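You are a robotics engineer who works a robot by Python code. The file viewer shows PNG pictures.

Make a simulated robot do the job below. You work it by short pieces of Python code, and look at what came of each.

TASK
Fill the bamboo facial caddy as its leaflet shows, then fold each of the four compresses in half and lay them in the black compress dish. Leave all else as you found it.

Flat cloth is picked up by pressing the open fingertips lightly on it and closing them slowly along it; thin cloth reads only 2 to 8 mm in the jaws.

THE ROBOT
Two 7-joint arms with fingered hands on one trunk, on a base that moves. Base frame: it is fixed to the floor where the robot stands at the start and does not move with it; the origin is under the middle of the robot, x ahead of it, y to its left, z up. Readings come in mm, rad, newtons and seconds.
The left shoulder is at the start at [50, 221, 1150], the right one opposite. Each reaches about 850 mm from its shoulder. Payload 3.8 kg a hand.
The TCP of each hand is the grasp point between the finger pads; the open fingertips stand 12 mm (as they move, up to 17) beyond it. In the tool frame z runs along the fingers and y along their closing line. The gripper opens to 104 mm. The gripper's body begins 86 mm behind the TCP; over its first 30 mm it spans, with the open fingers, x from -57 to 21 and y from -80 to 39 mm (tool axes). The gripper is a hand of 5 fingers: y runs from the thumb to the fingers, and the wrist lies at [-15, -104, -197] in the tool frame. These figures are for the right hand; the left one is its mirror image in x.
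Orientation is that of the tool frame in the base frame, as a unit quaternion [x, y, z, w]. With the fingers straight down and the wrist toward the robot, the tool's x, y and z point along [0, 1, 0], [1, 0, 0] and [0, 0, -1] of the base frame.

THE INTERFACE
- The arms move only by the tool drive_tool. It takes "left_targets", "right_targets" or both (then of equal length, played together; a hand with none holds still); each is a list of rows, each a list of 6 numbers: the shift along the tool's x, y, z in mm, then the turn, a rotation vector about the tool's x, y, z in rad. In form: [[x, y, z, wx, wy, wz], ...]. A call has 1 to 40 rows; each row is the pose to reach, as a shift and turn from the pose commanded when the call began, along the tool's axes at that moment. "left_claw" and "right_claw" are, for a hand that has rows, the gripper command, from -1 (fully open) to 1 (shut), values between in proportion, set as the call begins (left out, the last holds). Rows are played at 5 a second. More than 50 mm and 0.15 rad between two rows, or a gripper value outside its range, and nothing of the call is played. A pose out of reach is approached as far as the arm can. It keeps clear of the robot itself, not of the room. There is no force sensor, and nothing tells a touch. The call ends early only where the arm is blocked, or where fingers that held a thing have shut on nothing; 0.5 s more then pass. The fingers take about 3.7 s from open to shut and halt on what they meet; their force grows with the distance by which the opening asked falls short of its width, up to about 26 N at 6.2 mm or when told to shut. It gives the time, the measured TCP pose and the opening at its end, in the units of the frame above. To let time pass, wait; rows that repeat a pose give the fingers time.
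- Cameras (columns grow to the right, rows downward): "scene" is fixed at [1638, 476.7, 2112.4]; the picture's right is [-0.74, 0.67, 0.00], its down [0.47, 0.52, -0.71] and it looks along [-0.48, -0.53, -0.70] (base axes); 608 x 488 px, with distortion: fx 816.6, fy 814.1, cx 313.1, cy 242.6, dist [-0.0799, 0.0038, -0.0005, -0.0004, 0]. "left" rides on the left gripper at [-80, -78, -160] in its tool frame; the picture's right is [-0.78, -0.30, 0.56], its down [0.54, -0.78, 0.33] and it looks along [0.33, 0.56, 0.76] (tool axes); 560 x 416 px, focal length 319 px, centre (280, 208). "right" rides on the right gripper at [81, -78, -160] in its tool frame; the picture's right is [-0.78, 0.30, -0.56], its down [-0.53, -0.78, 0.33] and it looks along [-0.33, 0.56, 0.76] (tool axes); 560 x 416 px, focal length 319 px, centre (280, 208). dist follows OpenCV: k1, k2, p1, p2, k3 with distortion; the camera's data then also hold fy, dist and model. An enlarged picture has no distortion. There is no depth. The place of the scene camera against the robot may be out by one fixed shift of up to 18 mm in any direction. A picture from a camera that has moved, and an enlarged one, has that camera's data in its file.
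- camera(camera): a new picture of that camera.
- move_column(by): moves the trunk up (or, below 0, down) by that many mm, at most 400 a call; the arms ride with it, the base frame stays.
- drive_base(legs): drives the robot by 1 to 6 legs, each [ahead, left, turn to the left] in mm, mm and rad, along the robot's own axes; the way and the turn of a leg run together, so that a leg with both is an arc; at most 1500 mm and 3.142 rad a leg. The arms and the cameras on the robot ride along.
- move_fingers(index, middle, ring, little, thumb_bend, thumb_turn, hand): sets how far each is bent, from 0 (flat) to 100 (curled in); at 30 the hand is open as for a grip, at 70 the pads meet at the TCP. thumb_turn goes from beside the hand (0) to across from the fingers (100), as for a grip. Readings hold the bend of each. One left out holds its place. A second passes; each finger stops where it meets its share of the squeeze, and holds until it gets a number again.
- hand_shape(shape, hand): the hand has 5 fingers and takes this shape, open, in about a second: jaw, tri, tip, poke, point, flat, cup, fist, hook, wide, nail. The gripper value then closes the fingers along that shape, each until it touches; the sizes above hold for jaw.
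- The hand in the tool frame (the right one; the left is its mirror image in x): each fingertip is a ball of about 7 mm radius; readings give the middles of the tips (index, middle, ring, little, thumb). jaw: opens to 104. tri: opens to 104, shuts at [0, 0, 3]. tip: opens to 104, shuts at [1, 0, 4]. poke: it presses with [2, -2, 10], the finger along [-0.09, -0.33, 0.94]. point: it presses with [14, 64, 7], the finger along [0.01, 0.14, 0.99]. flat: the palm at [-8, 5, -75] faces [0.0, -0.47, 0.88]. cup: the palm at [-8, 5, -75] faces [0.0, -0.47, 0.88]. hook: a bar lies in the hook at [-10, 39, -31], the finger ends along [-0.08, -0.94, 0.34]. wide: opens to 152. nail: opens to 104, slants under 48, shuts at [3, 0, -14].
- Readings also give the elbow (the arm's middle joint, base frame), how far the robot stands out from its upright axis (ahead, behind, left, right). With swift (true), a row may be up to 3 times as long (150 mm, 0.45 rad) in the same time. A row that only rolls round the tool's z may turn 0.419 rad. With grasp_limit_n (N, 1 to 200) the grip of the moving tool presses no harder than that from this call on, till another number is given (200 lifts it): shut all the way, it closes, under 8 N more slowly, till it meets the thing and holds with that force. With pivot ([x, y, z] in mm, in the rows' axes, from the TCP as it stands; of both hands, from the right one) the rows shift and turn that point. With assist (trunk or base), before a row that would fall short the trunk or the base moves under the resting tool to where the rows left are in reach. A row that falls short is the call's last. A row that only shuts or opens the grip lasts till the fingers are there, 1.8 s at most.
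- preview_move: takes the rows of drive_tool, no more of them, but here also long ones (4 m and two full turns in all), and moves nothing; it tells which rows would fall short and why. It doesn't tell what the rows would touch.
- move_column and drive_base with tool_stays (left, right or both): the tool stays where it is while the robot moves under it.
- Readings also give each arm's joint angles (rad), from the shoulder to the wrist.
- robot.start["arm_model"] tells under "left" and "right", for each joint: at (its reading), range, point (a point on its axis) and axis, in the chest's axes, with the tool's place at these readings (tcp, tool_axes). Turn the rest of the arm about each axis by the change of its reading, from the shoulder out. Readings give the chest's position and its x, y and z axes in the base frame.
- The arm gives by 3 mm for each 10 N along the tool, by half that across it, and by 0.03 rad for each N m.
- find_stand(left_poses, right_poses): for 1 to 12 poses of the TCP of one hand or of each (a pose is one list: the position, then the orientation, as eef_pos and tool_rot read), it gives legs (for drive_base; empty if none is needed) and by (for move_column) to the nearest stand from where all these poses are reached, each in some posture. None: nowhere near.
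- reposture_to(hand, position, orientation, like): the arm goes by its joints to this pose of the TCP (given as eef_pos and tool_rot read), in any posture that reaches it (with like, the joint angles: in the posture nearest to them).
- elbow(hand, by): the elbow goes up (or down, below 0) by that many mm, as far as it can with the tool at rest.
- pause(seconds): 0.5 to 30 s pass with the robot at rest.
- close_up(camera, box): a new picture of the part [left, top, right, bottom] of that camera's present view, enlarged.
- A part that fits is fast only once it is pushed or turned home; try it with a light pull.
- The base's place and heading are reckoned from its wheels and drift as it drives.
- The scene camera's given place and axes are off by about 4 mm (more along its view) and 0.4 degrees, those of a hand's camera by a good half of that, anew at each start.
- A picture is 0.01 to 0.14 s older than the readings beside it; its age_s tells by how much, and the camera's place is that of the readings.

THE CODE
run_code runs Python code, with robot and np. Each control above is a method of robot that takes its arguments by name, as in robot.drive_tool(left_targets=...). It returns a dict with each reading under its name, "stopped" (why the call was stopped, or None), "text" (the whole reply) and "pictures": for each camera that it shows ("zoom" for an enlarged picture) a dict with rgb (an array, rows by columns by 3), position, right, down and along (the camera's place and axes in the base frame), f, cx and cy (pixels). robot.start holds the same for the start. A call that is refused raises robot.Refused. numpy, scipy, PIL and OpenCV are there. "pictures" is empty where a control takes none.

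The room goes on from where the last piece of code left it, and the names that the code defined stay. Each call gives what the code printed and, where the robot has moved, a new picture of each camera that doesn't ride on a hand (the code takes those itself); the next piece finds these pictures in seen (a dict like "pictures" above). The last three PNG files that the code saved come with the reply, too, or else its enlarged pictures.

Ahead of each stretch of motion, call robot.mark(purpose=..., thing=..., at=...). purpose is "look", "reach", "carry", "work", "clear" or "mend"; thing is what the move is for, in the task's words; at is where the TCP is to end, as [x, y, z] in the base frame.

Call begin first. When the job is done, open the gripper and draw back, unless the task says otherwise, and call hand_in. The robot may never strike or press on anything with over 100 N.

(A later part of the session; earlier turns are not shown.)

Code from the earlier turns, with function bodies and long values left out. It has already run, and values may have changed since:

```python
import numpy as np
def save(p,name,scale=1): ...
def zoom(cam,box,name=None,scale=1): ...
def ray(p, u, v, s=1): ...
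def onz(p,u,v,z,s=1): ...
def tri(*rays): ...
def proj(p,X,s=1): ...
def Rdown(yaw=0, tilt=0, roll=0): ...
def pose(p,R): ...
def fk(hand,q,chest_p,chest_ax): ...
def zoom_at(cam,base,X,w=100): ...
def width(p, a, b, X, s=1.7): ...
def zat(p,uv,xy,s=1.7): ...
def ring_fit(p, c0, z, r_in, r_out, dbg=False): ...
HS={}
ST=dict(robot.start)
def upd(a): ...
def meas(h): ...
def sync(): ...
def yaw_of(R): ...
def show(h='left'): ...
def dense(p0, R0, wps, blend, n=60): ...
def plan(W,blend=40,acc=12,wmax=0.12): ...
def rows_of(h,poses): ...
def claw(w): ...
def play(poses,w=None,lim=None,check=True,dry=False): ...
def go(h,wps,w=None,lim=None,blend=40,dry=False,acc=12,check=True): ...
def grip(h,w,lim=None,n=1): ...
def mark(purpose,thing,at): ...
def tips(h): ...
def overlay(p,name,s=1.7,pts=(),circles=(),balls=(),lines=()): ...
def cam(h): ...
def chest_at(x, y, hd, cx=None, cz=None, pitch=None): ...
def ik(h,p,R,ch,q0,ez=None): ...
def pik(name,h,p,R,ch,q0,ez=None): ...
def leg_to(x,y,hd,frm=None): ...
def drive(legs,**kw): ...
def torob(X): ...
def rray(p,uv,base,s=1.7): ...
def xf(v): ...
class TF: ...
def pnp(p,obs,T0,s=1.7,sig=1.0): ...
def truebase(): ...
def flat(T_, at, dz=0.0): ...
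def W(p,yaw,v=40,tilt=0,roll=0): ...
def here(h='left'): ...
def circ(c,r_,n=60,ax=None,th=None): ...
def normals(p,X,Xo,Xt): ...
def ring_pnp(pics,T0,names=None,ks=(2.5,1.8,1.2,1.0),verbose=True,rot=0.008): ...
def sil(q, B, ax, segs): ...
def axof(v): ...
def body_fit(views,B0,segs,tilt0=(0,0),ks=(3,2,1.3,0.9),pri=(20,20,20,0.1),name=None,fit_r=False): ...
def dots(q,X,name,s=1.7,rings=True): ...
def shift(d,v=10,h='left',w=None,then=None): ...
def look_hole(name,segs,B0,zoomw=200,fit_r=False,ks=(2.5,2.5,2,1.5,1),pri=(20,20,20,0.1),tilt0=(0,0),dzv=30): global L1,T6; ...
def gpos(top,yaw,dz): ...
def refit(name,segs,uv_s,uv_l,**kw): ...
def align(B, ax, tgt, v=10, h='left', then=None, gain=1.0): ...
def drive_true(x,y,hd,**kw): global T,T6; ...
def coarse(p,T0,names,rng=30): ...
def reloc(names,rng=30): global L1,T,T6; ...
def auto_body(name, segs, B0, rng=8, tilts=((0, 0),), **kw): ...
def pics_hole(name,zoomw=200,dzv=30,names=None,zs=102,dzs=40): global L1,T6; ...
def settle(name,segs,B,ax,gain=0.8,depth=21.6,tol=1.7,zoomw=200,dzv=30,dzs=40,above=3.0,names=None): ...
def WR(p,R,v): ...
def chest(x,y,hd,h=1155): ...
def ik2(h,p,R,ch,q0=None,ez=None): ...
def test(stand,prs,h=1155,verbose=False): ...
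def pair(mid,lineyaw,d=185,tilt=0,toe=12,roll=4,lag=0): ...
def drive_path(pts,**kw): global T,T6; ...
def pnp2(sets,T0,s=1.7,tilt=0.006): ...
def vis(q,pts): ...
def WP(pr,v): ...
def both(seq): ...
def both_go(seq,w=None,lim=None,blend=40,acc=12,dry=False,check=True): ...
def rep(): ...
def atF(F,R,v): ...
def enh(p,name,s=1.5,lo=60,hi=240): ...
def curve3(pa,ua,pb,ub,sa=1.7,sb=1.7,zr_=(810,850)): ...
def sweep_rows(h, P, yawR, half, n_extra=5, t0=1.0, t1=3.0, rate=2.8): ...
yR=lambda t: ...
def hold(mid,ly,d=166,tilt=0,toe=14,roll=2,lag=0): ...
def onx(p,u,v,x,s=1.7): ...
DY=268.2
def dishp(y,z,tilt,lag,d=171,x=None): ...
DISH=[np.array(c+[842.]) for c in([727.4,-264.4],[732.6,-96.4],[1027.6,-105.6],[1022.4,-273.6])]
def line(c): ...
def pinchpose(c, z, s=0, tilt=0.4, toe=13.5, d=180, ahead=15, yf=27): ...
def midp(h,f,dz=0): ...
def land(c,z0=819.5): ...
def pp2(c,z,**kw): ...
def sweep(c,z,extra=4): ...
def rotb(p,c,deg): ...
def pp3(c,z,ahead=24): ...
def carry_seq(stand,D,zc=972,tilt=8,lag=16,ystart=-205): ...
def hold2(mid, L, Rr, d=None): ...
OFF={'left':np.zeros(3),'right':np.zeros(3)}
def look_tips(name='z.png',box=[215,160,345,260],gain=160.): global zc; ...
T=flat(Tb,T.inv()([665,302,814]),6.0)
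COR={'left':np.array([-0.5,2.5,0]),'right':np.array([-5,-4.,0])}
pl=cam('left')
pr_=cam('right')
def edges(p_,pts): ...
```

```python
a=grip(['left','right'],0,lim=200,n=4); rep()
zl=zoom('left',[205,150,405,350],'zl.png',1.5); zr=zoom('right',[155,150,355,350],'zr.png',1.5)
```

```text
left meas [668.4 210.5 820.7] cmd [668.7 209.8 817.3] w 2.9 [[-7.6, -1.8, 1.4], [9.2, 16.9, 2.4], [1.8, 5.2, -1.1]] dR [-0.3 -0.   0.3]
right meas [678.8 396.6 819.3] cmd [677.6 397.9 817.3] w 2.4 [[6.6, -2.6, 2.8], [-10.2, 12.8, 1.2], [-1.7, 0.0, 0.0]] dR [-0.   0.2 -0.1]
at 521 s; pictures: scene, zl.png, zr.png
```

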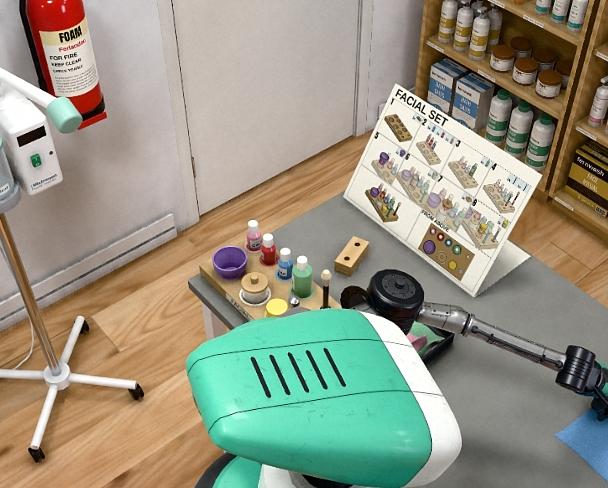

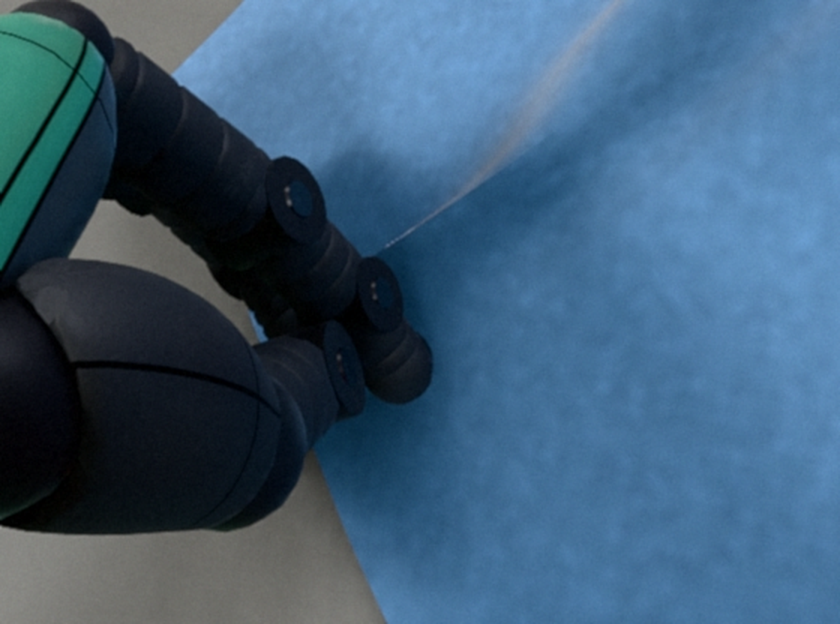

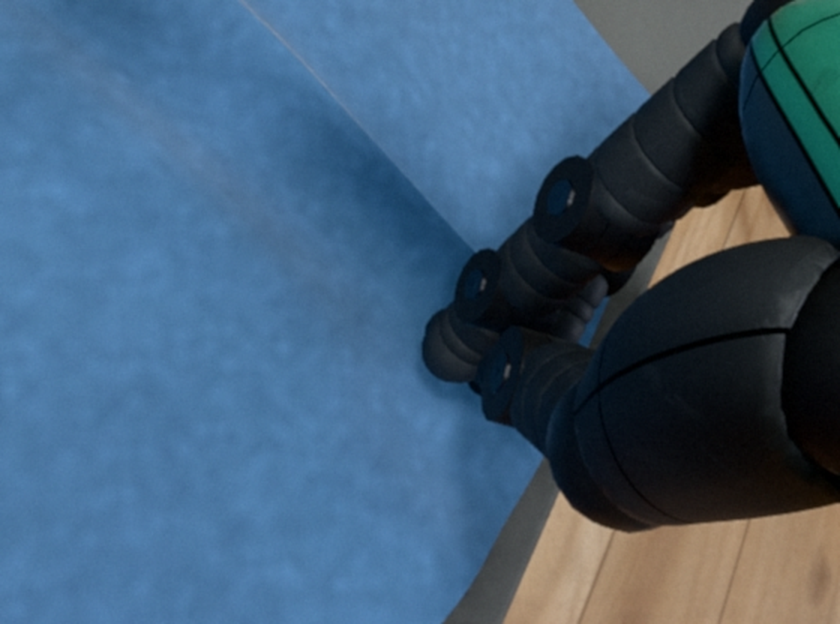

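```python
robot.mark(purpose='carry',thing='blue compress',at=T.inv()([877,-115,858]).tolist())
a=both_go([WP(pp3('blue',852),7)],blend=2); rep()
pl=cam('left'); pr_=cam('right'); save(pl,'l.png',1.7); save(pr_,'r.png',1.7)
```

```text
left meas [668.8 210.5 852.6] cmd [668.7 209.8 852. ] w 2.7 [[-7.6, -1.8, 1.4], [9.2, 16.9, 2.4], [1.8, 5.2, -1.1]] dR [-0.1  0.   0.1]
right meas [678.1 397.5 852.3] cmd [677.6 397.9 852. ] w 2.4 [[6.7, -2.3, 1.5], [-10.2, 12.8, 1.2], [-3.4, 1.6, 0.2]] dR [ 0.1  0.1 -0.1]
at 523 s; pictures: scene, l.png, r.png
```

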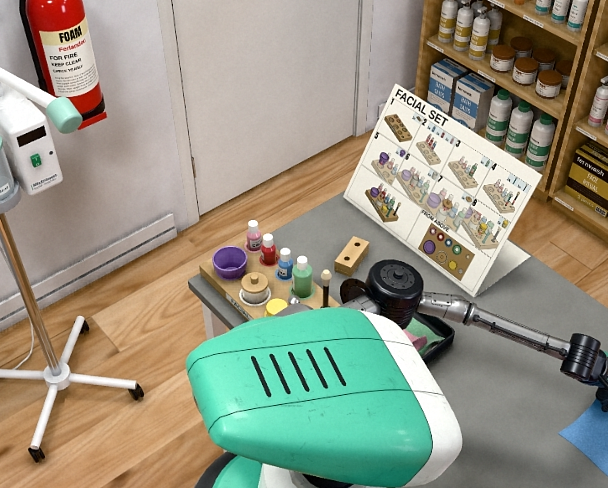

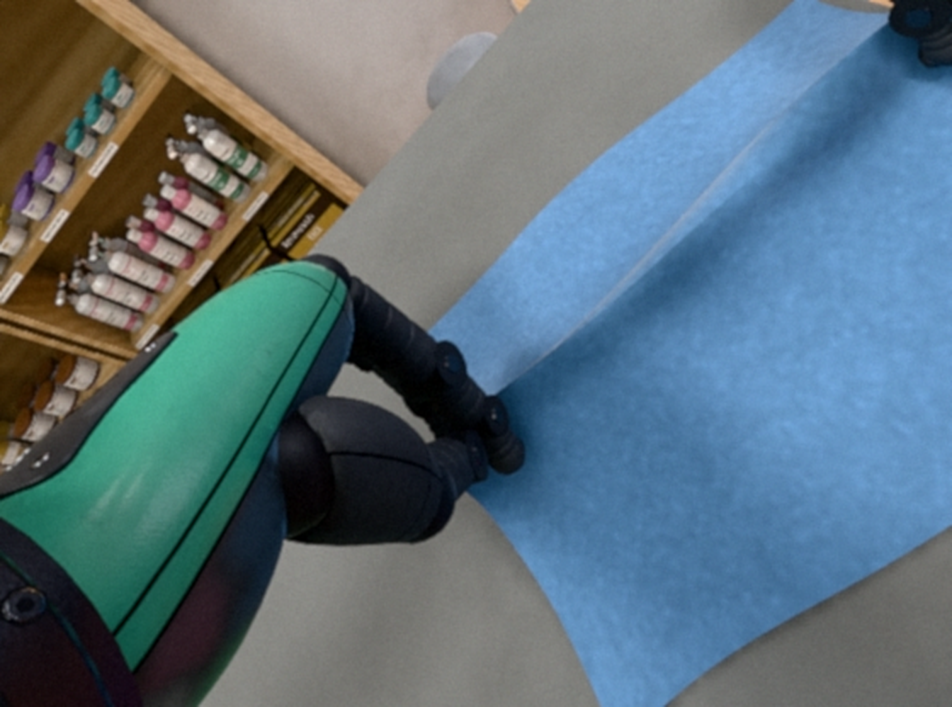

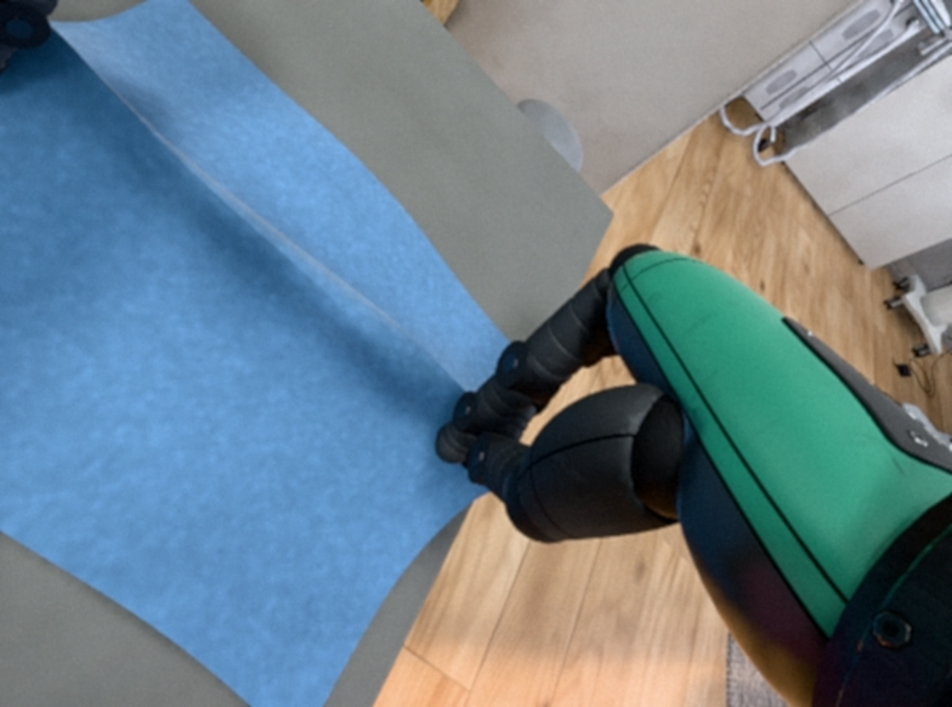

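```python
for h in('left','right'):
    f_=np.array(ST[h+'_fingertips']); OFF[h]=(f_[1]+f_[4])/2
pp={h:T(meas(h)[0]+meas(h)[1]@OFF[h]) for h in OFF}; print(OFF,pp,np.linalg.norm(pp['left']-pp['right']))
D=float(np.linalg.norm(pp['left']-pp['right']))+2
tb=truebase(); stand=(tb[0],tb[1],218)
seq,hd=carry_seq(stand,D,zc=992,ystart=-200); print(hd)
both_go(seq,dry=True)
print(test(stand,[hold([877,-246,945],DY,d=D,tilt=9,lag=16,toe=12.5),hold([877,-120,862],DY,d=D,tilt=12,lag=16,toe=12.5)],1155))
```

```text
{'left': array([ 5.5, 11. ,  0.6]), 'right': array([-6.8,  7.2,  0.7])} {'left': array([656.8, 207.9, 852.1]), 'right': array([670.1, 403.3, 851.7])} 195.91635133083597
[663.2 305.5 851.4] 176.229003283556 197.10972619650076 [817.1 269.5 992. ] 216.79999999999998 51.400000000000006
218.0
16 rows every row is in reach
left fingertips at the last pose, as now bent (base frame): [[897.0, 205.0, 984.0], [885.0, 183.0, 985.0], [917.0, 180.0, 1051.0], [922.0, 169.0, 1056.0], [893.0, 194.0, 987.0]]
right fingertips at the last pose, as now bent (base frame): [[761.0, 321.0, 984.0], [739.0, 323.0, 987.0], [745.0, 354.0, 1049.0], [739.0, 365.0, 1054.0], [752.0, 326.0, 986.0]]
0.24
at 523 s; pictures: scene
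```

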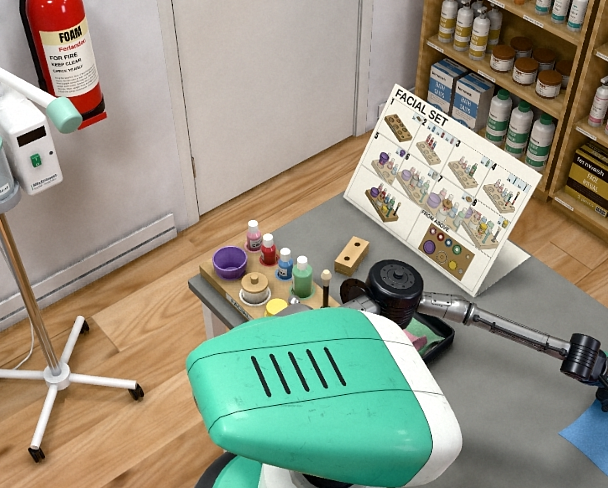

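```python
D=197.0
seq,hd=carry_seq(stand,D,zc=992,ystart=-200)
a=both_go(seq,blend=25); rep()
pl=cam('left'); pr_=cam('right'); save(pl,'l.png',1.7); save(pr_,'r.png',1.7)
```

```text
[663.2 305.5 851.4] 176.229003283556 197.10972619650076 [817.1 269.5 992. ] 216.79999999999998 51.400000000000006
left meas [885.6 197.1 990.9] cmd [886.2 197.6 991.1] w 2.6 [[-7.6, -1.8, 1.4], [10.7, 17.1, 3.6], [2.4, 6.3, -2.3]] dR [-0.   0.1  0.2]
right meas [768.  346.8 991.9] cmd [767.9 346.7 992. ] w 2.4 [[6.6, -2.8, 1.6], [-10.2, 12.8, 1.2], [-3.4, 1.6, 0.2]] dR [ 0.1  0.  -0.1]
at 528 s; pictures: scene, l.png, r.png
```

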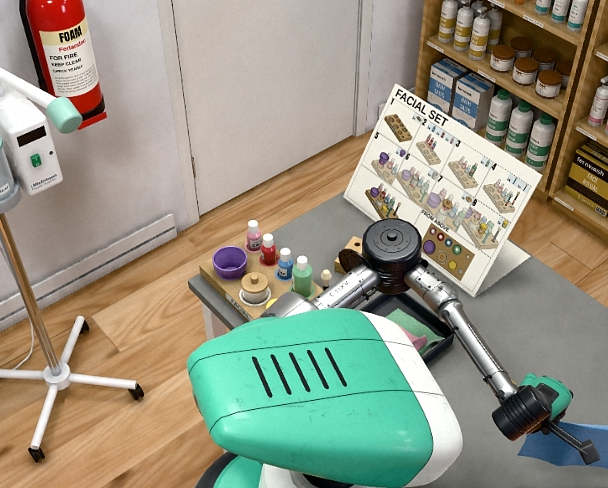

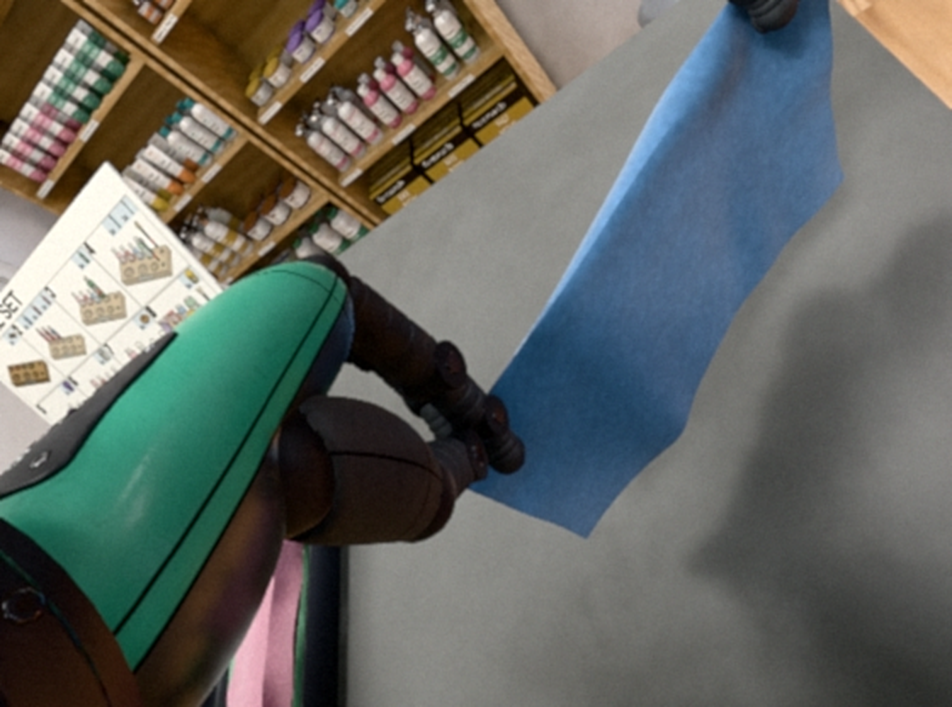

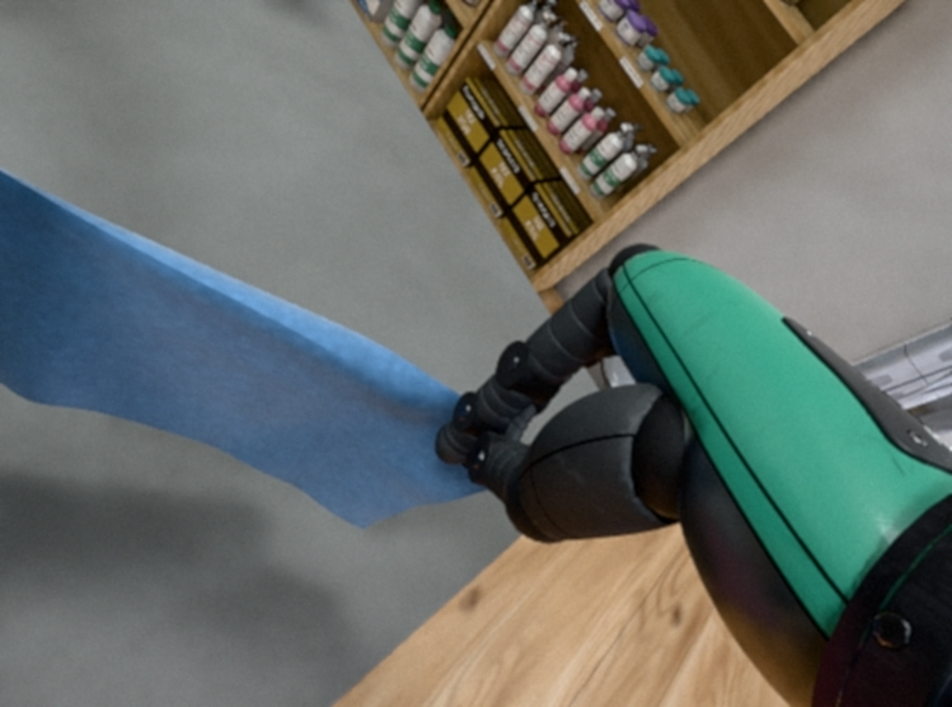

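```python
el=T(np.array(ST['left_elbow'],float)); print(el,rotb(el,stand,51.4),ST['chest position'],ST['left_joint angles'])
p,R=meas('left'); wr=T(p+R@np.array([15,-104,-197.])); print(wr,rotb(wr,stand,51.4))
zs=zoom('scene',[488,380,608,488],'zs.png',1.5)
```

```text
[ 940.8 -114.  1185.8] [1253.9 -342.6 1185.8] [1344.2, 179.9, 1153.3] [1.829, 0.372, -1.609, 2.021, 0.974, -1.873, 1.918]
[1013.   206.6 1174.1] [1048.4  -86.1 1174.1]
at 528 s; pictures: zs.png
```

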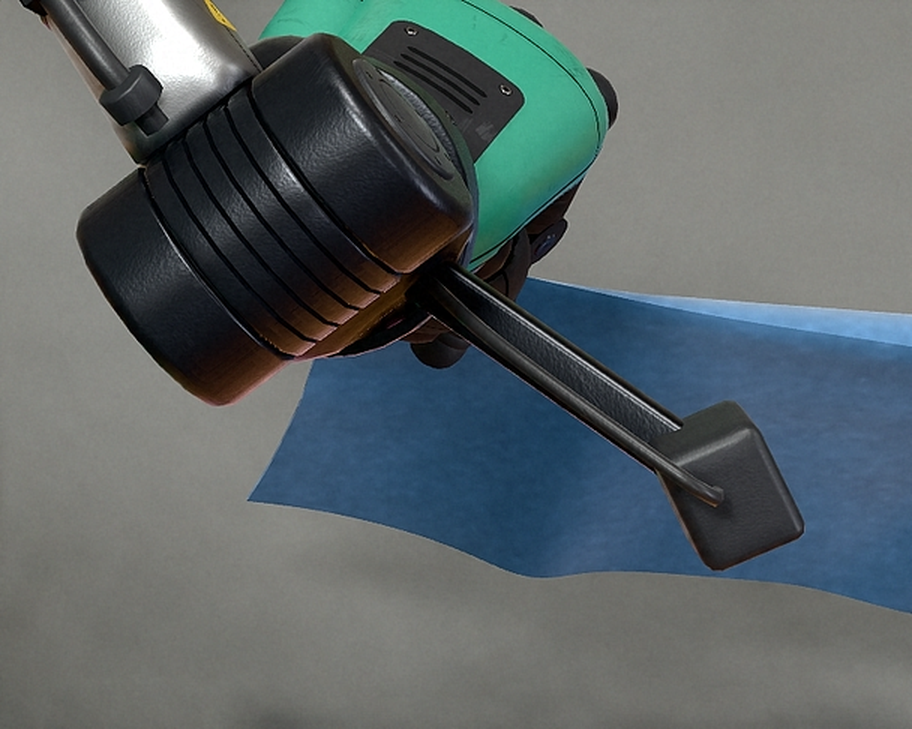

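```python
a=drive_path([(stand[0],stand[1],hd)]); sync(); rep()
pl=cam('left'); pr_=cam('right')
print(DISH, HS)
overlay(T.cam(pl),'l.png',lines=[DISH] if np.ndim(DISH)==2 else DISH); overlay(T.cam(pr_),'r.png',lines=[DISH] if np.ndim(DISH)==2 else DISH)
```

```text
[[-0.1, 0.02, 0.9]]
base [1354.3, 179.6, -2.378] stands [660.0, 360.0, 350.0, 450.0] chest [1347.4, 171.4, 1153.2] stopped None
true base guess [np.float64(1334.8), np.float64(97.0), np.float64(-142.0)]
left meas [ 980.6 -193.7  991.2] cmd [ 980.6 -193.7  991.2] w 2.6 [[-7.6, -1.8, 1.4], [10.7, 17.1, 3.6], [1.7, 7.3, -2.1]] dR [0. 0. 0.]
right meas [ 790.6 -193.9  992.2] cmd [ 790.6 -193.9  992.2] w 2.6 [[7.0, -4.1, 2.4], [-10.2, 12.8, 1.2], [-0.8, 1.4, 0.2]] dR [0. 0. 0.]
[array([ 727.4, -264.4,  842. ]), array([732.6, -96.4, 842. ]), array([1027.6, -105.6,  842. ]), array([1022.4, -273.6,  842. ])] {'pink': {'c': array([ 878. , -556.2,  843. ]), 'di': 34.0, 'do': np.float64(44.31028106531858)}, 'red': {'c': array([ 880.1, -501.1,  843. ]), 'di': 34.3, 'do': np.float64(44.130708723558655)}, 'blue': {'c': array([ 882.2, -446.1,  843. ]), 'di': 34.2, 'do': np.float64(44.16619513915758)}, 'purple': {'c': array([ 961.6, -533.8,  843. ]), 'di': 53.9, 'do': np.float64(64.08847861235687)}, 'white': {'c': array([ 967. , -443.8,  843. ]), 'di': 55.4, 'do': np.float64(66.16626467609072)}, 'green': {'c': array([ 887.5, -386.2,  843. ]), 'di': 43.7, 'do': np.float64(54.01593497069529)}, 'yellow': {'c': array([ 969.9, -368.9,  843. ]), 'di': 43.9, 'do': np.float64(54.10551889419877)}, 'teal': {'c': array([ 972., -314.,  843.]), 'di': 14.4, 'do': np.float64(24.164746180179463)}, 'black': {'c': array([ 887.3, -314.2,  843. ]), 'di': 14.3, 'do': np.float64(24.19450869742974)}}
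at 532 s; pictures: scene, l.png, r.png
```

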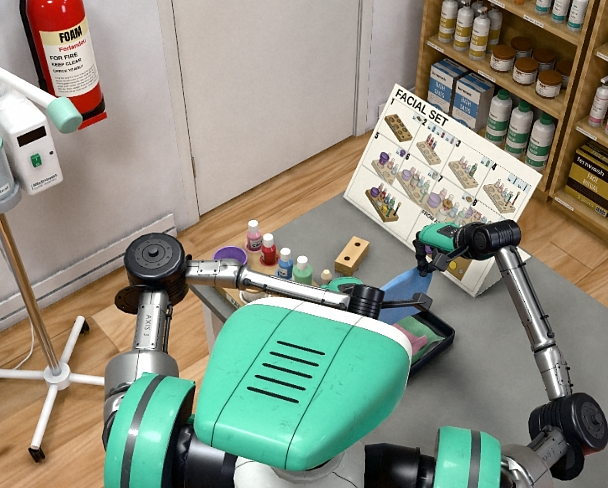

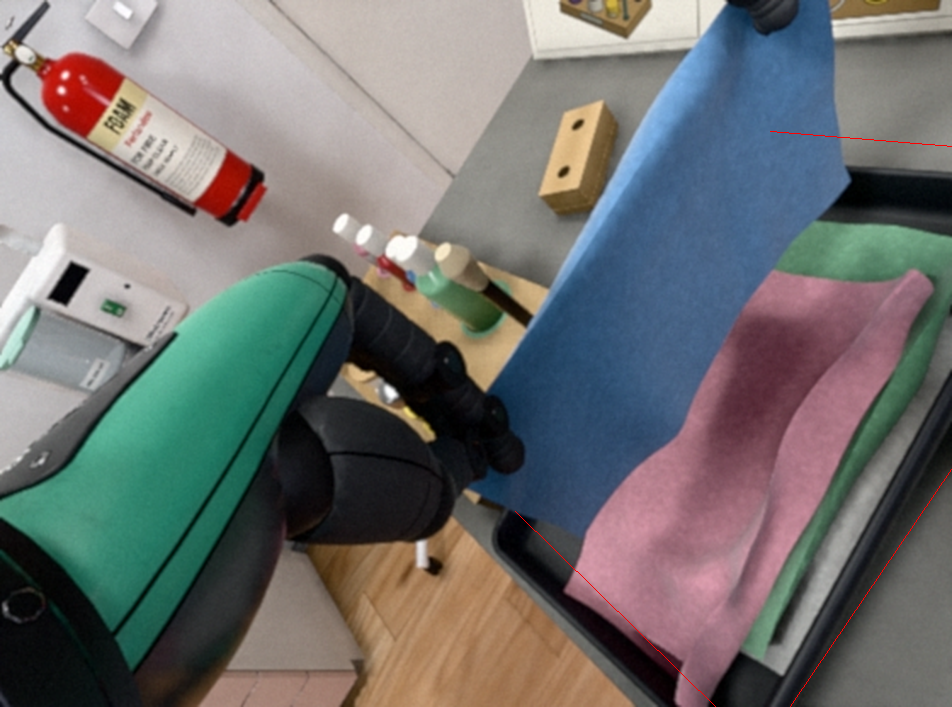

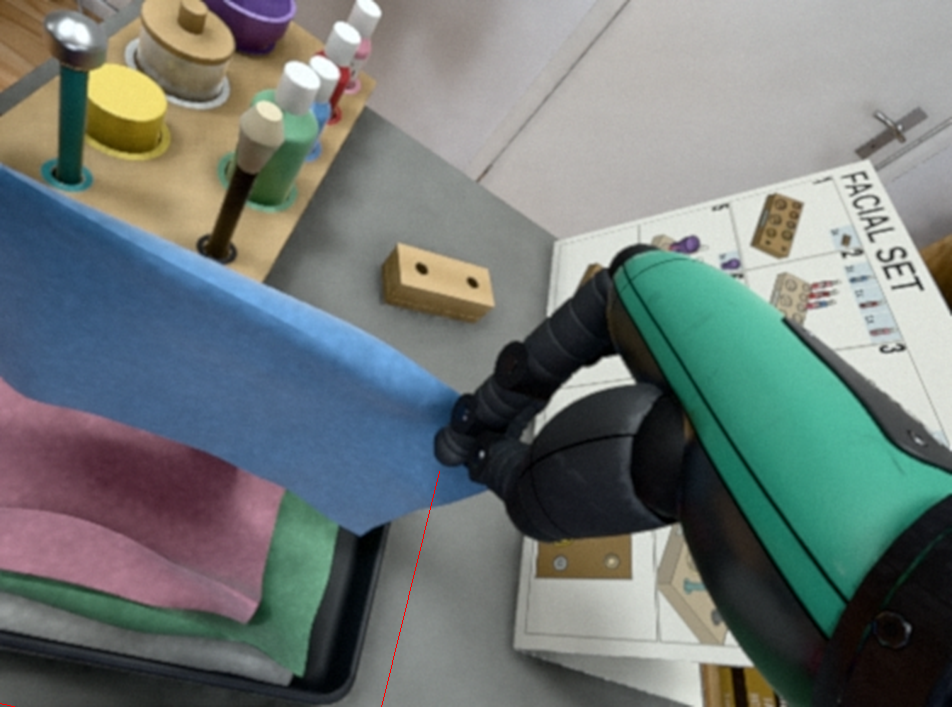

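```python
Tb=pnp2([(pr_,[(HS['teal']['c'],(67,176)),(HS['black']['c'],(216,249)),(HS['green']['c'],(258,179)),(HS['white']['c'],(177,70))])],T)
T=flat(Tb,T.inv()([900,-250,842]),6.0); T6=T; print(truebase())
def e2(p_,pts,z): return np.array([onz(T.cam(p_),u,v,z,1.7) for u,v in pts])[:,:2].round(1).tolist()
print('R near outer',e2(pr_,[(2,646),(160,675),(315,702)],842),'end outer',e2(pr_,[(358,680),(388,530)],842))
print('L near outer',e2(pl,[(950,416),(870,558),(785,704)],842),'far end outer',e2(pl,[(850,167),(950,171)],842),'near end outer',e2(pl,[(497,558),(580,635),(655,704)],842),'corner',e2(pl,[(493,535),(505,510)],842))
print('rings',e2(pr_,[(67,176),(216,249)],843))
rep()
for nm,a_,b_ in[('bluecorner far',(850,181),(361,534)),('pinkloop',(916,270),(257,603))]: print(nm,tri(ray(T.cam(pl),*a_,1.7),ray(T.cam(pr_),*b_,1.7)))
print('blue near corner',[onz(T.cam(pl),585,537,z_,1.7).round() for z_ in(875,880,885)])
overlay(T.cam(pl),'l.png',lines=[DISH+DISH[:1]]); overlay(T.cam(pr_),'r.png',lines=[DISH+DISH[:1]],circles=[(HS[k]['c'],HS[k]['do']/2) for k in HS])
```

```text
pnp res px [-0.5, -0.4, 0.8, -0.6, -0.3, 0.3, -0.1, 1.0] d [-13.1  26.7  -3.1] [-3.12, 0.27, 0.08]
[np.float64(1331.4), np.float64(99.7), np.float64(-145.1)]
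R near outer [[881.8, -91.6], [823.1, -91.0], [752.0, -90.9]] end outer [[732.5, -103.0], [733.1, -180.4]]
L near outer [[850.2, -82.2], [920.6, -83.6], [992.0, -85.8]] far end outer [[728.9, -172.3], [728.3, -127.2]] near end outer [[1029.8, -247.9], [1029.9, -176.8], [1029.7, -128.9]] corner [[1020.5, -259.5], [1002.8, -261.1]]
rings [[973.1, -317.4], [888.1, -316.5]]
left meas [ 961.9 -171.3  991.2] cmd [ 961.9 -171.3  991.2] w 2.6 [[-7.6, -1.8, 1.4], [10.7, 17.1, 3.6], [1.7, 7.3, -2.1]] dR [0. 0. 0.]
right meas [ 772.2 -161.2  992.2] cmd [ 772.2 -161.2  992.2] w 2.6 [[7.0, -4.1, 2.4], [-10.2, 12.8, 1.2], [-0.8, 1.4, 0.2]] dR [0. 0. 0.]
bluecorner far (array([ 759.3, -159.6,  872. ]), [3.8, 3.8])
pinkloop (array([ 796.6, -118.7,  862.1]), [4.4, 4.4])
blue near corner [array([ 981., -184.,  875.]), array([ 980., -182.,  880.]), array([ 979., -179.,  885.])]
at 532 s; pictures: l.png, r.png
```

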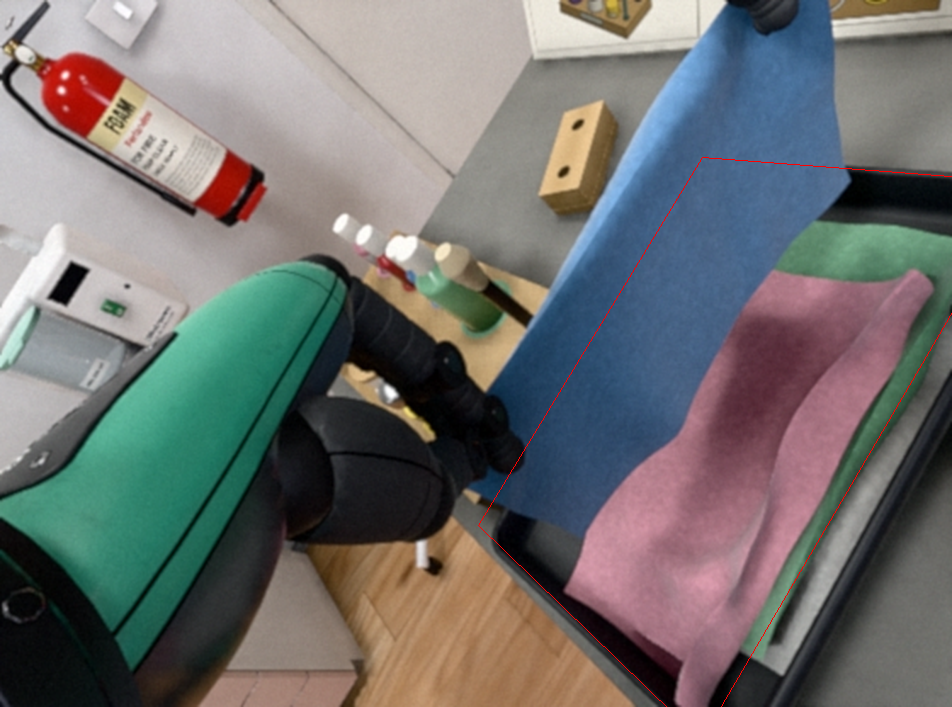

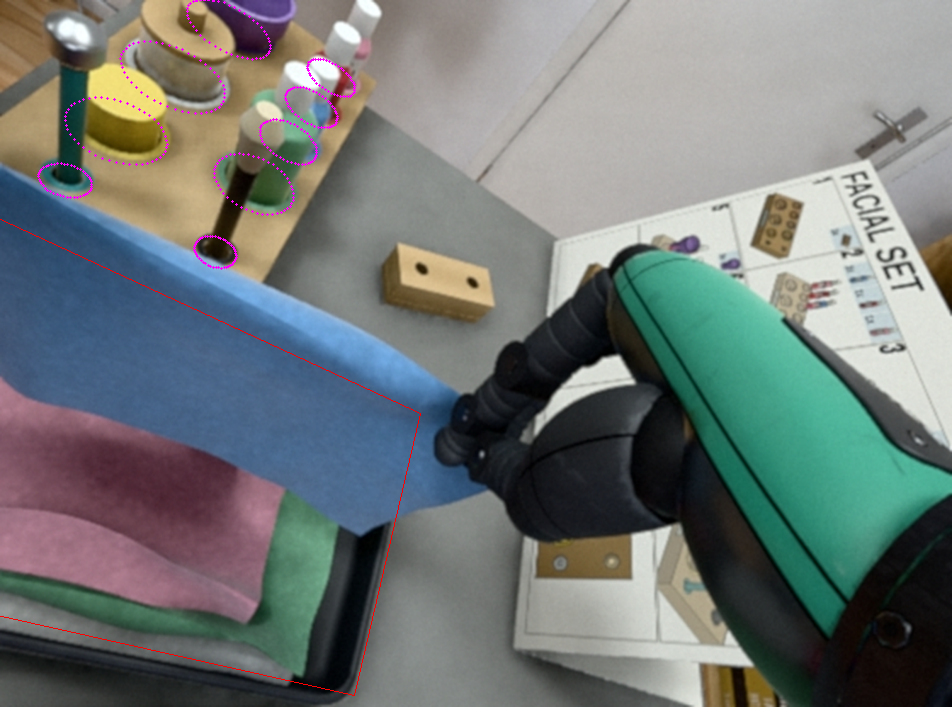

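```python
zs=zoom('scene',[360,235,470,345],'zs.png',1.5)
z1=zoom('right',[170,220,330,340],'zr.png',1.5)
z2=zoom('left',[240,230,400,350],'zl.png',1.5)
pc=T.cam(pl); 
for uv in [(585,537),(625,478),(680,435),(715,360),(780,260),(850,181)]: print(uv,onz(pc,*uv,874,1.7).round())
print({h:T(meas(h)[0]+meas(h)[1]@OFF[h]).round(1) for h in OFF})
```

```text
(585, 537) [ 981. -185.  874.]
(625, 478) [ 944. -182.  874.]
(680, 435) [ 912. -167.  874.]
(715, 360) [ 869. -170.  874.]
(780, 260) [ 809. -166.  874.]
(850, 181) [ 760. -155.  874.]
{'left': array([ 960.4, -183.5,  992.1]), 'right': array([ 764.5, -167.4,  992.2])}
at 532 s; pictures: zs.png, zr.png, zl.png
```

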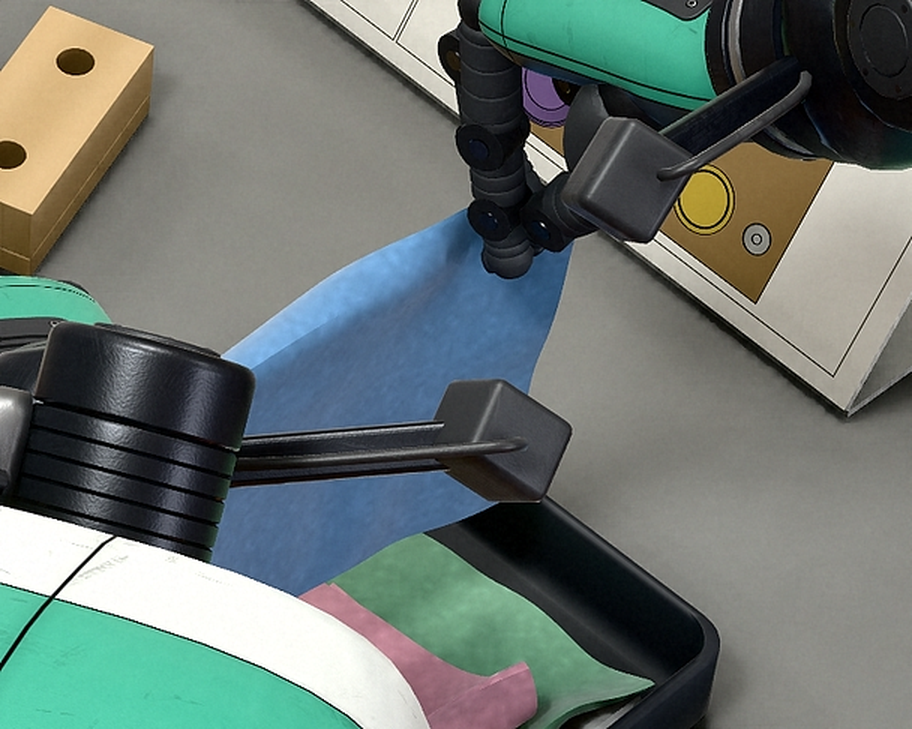

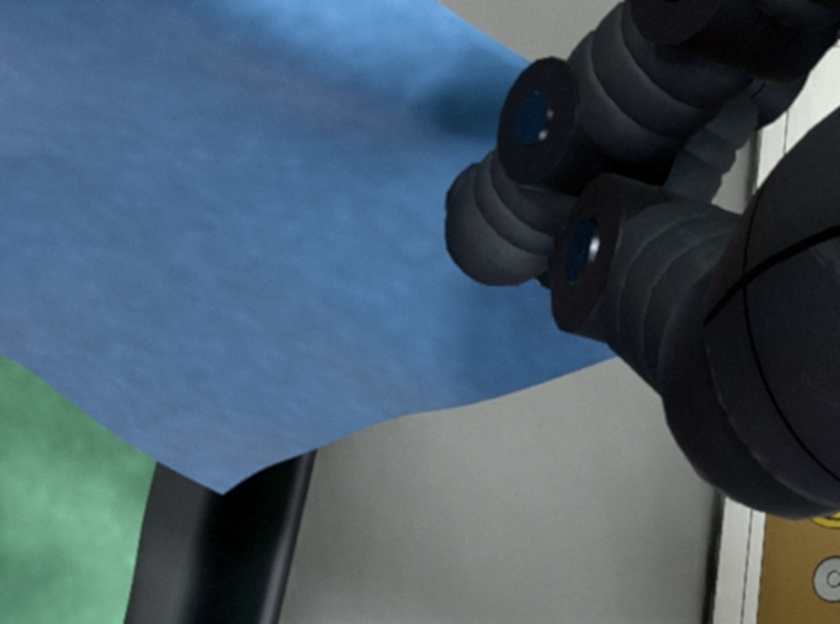

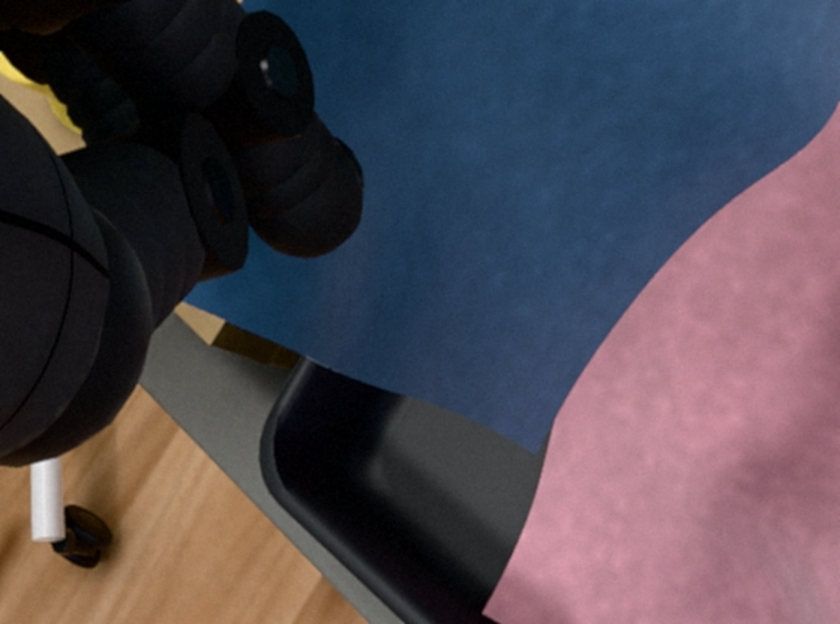

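```python
DY=269.0
H=lambda x,y,z,t,v: WP(hold([x,y,z],DY,d=D,tilt=t,lag=16,toe=12.5),v)
seq=[H(880,-240,985,9,16),H(880,-250,966,9,8)]
full=seq+[H(880,-248,945,9,8),H(880,-238,928,9,8),H(880,-205,908,10,10),H(880,-165,885,11,10),H(880,-132,862,12,8)]
both_go(full,dry=True)
a=both_go(seq,blend=15); rep()
pl=cam('left'); pr_=cam('right'); save(pl,'l.png',1.7); save(pr_,'r.png',1.7)
pc=T.cam(pl)
```

```text
27 rows every row is in reach
left fingertips at the last pose, as now bent (base frame): [[1034.0, -89.0, 852.0], [1044.0, -113.0, 855.0], [1065.0, -85.0, 920.0], [1077.0, -88.0, 925.0], [1040.0, -100.0, 858.0]]
right fingertips at the last pose, as now bent (base frame): [[859.0, -120.0, 853.0], [844.0, -138.0, 857.0], [823.0, -109.0, 917.0], [811.0, -107.0, 922.0], [851.0, -125.0, 856.0]]
left meas [ 979.  -239.3  964.5] cmd [ 979.2 -239.4  964.9] w 2.6 [[-7.6, -1.8, 1.4], [10.7, 17.1, 3.6], [1.7, 7.3, -2.1]] dR [-0.2 -0.1  0.1]
right meas [ 789.1 -240.5  966.1] cmd [ 788.8 -241.6  965.9] w 2.6 [[7.0, -4.1, 2.4], [-10.2, 12.8, 1.2], [-0.8, 1.4, 0.2]] dR [ 0.1 -0.  -0.2]
at 536 s; pictures: scene, l.png, r.png
```

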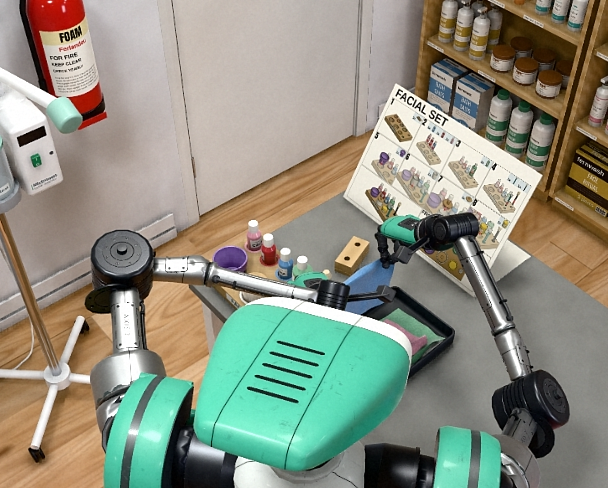

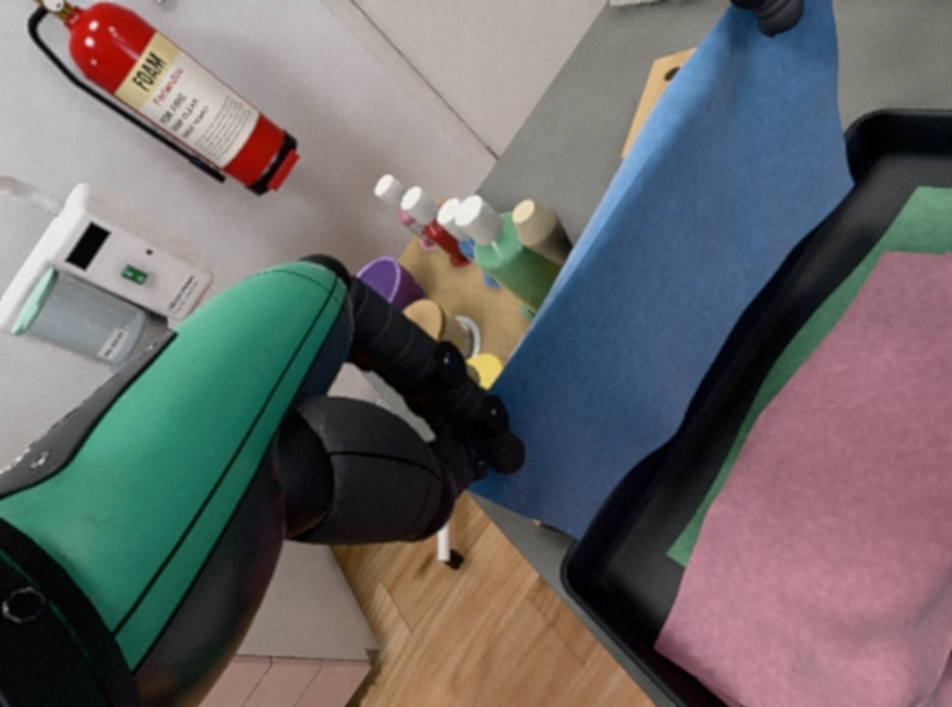

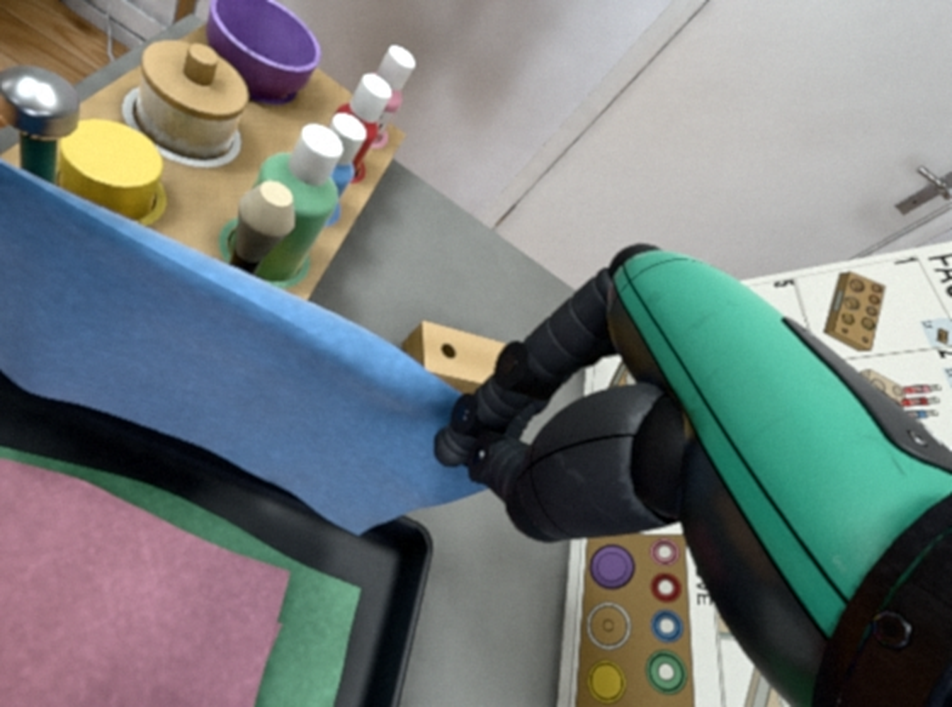

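```python
print([onz(pc,*uv,848,1.7).round() for uv in [(583,540),(680,435),(853,183)]])
a=both_go([H(880,-246,950,9,7),H(880,-243,935,9,7),H(880,-228,922,9,8)],blend=8); rep()
pl=cam('left'); pr_=cam('right'); save(pl,'l.png',1.7); save(pr_,'r.png',1.7)
```

```text
[array([1000., -254.,  848.]), array([ 928., -241.,  848.]), array([ 776., -237.,  848.])]
left meas [ 978.5 -217.1  921. ] cmd [ 979.2 -217.4  920.9] w 2.6 [[-7.6, -1.8, 1.4], [10.7, 17.1, 3.6], [1.7, 7.3, -2.1]] dR [-0.3 -0.1  0. ]
right meas [ 789.1 -218.5  922.1] cmd [ 788.8 -219.6  921.9] w 2.6 [[7.0, -4.1, 2.4], [-10.2, 12.8, 1.2], [-0.8, 1.4, 0.2]] dR [ 0.  -0.  -0.1]
at 538 s; pictures: scene, l.png, r.png
```

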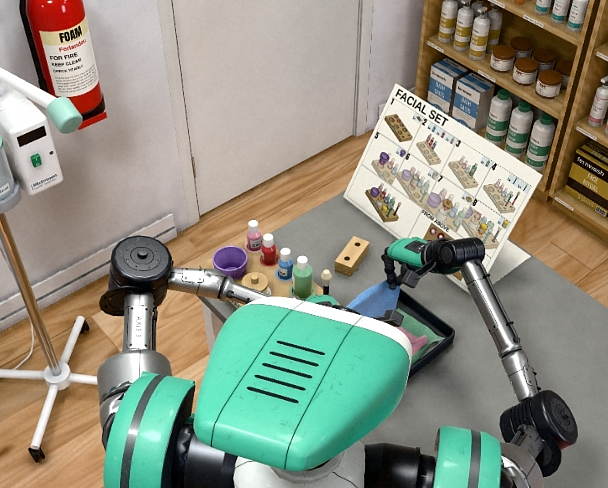

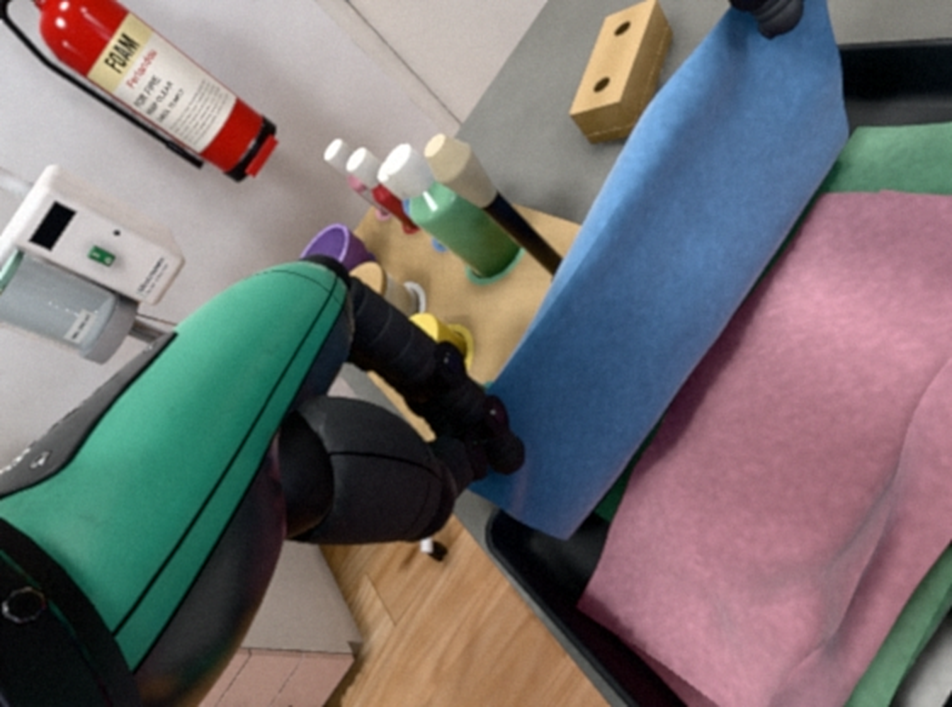

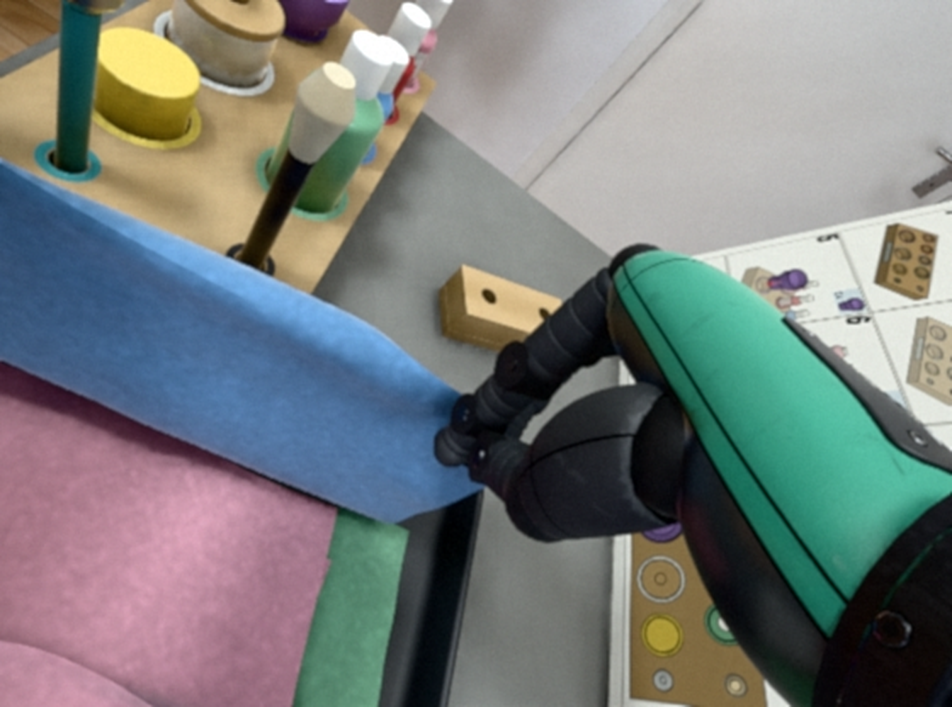

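```python
a=both_go([H(880,-202,906,10,9),H(880,-165,886,11,9),H(880,-138,872,12,8)],blend=15); rep()
pl=cam('left'); pr_=cam('right'); save(pl,'l.png',1.7); save(pr_,'r.png',1.7)
```

```text
left meas [ 978.9 -127.2  870.2] cmd [ 979.2 -127.5  870.3] w 2.6 [[-7.6, -1.8, 1.4], [10.7, 17.1, 3.6], [1.7, 7.3, -2.1]] dR [0.  0.  0.1]
right meas [ 788.4 -129.   871.8] cmd [ 788.8 -129.6  871.5] w 2.6 [[7.0, -4.1, 2.4], [-10.2, 12.8, 1.2], [-0.8, 1.4, 0.2]] dR [0.2 0.  0.1]
at 542 s; pictures: scene, l.png, r.png
```

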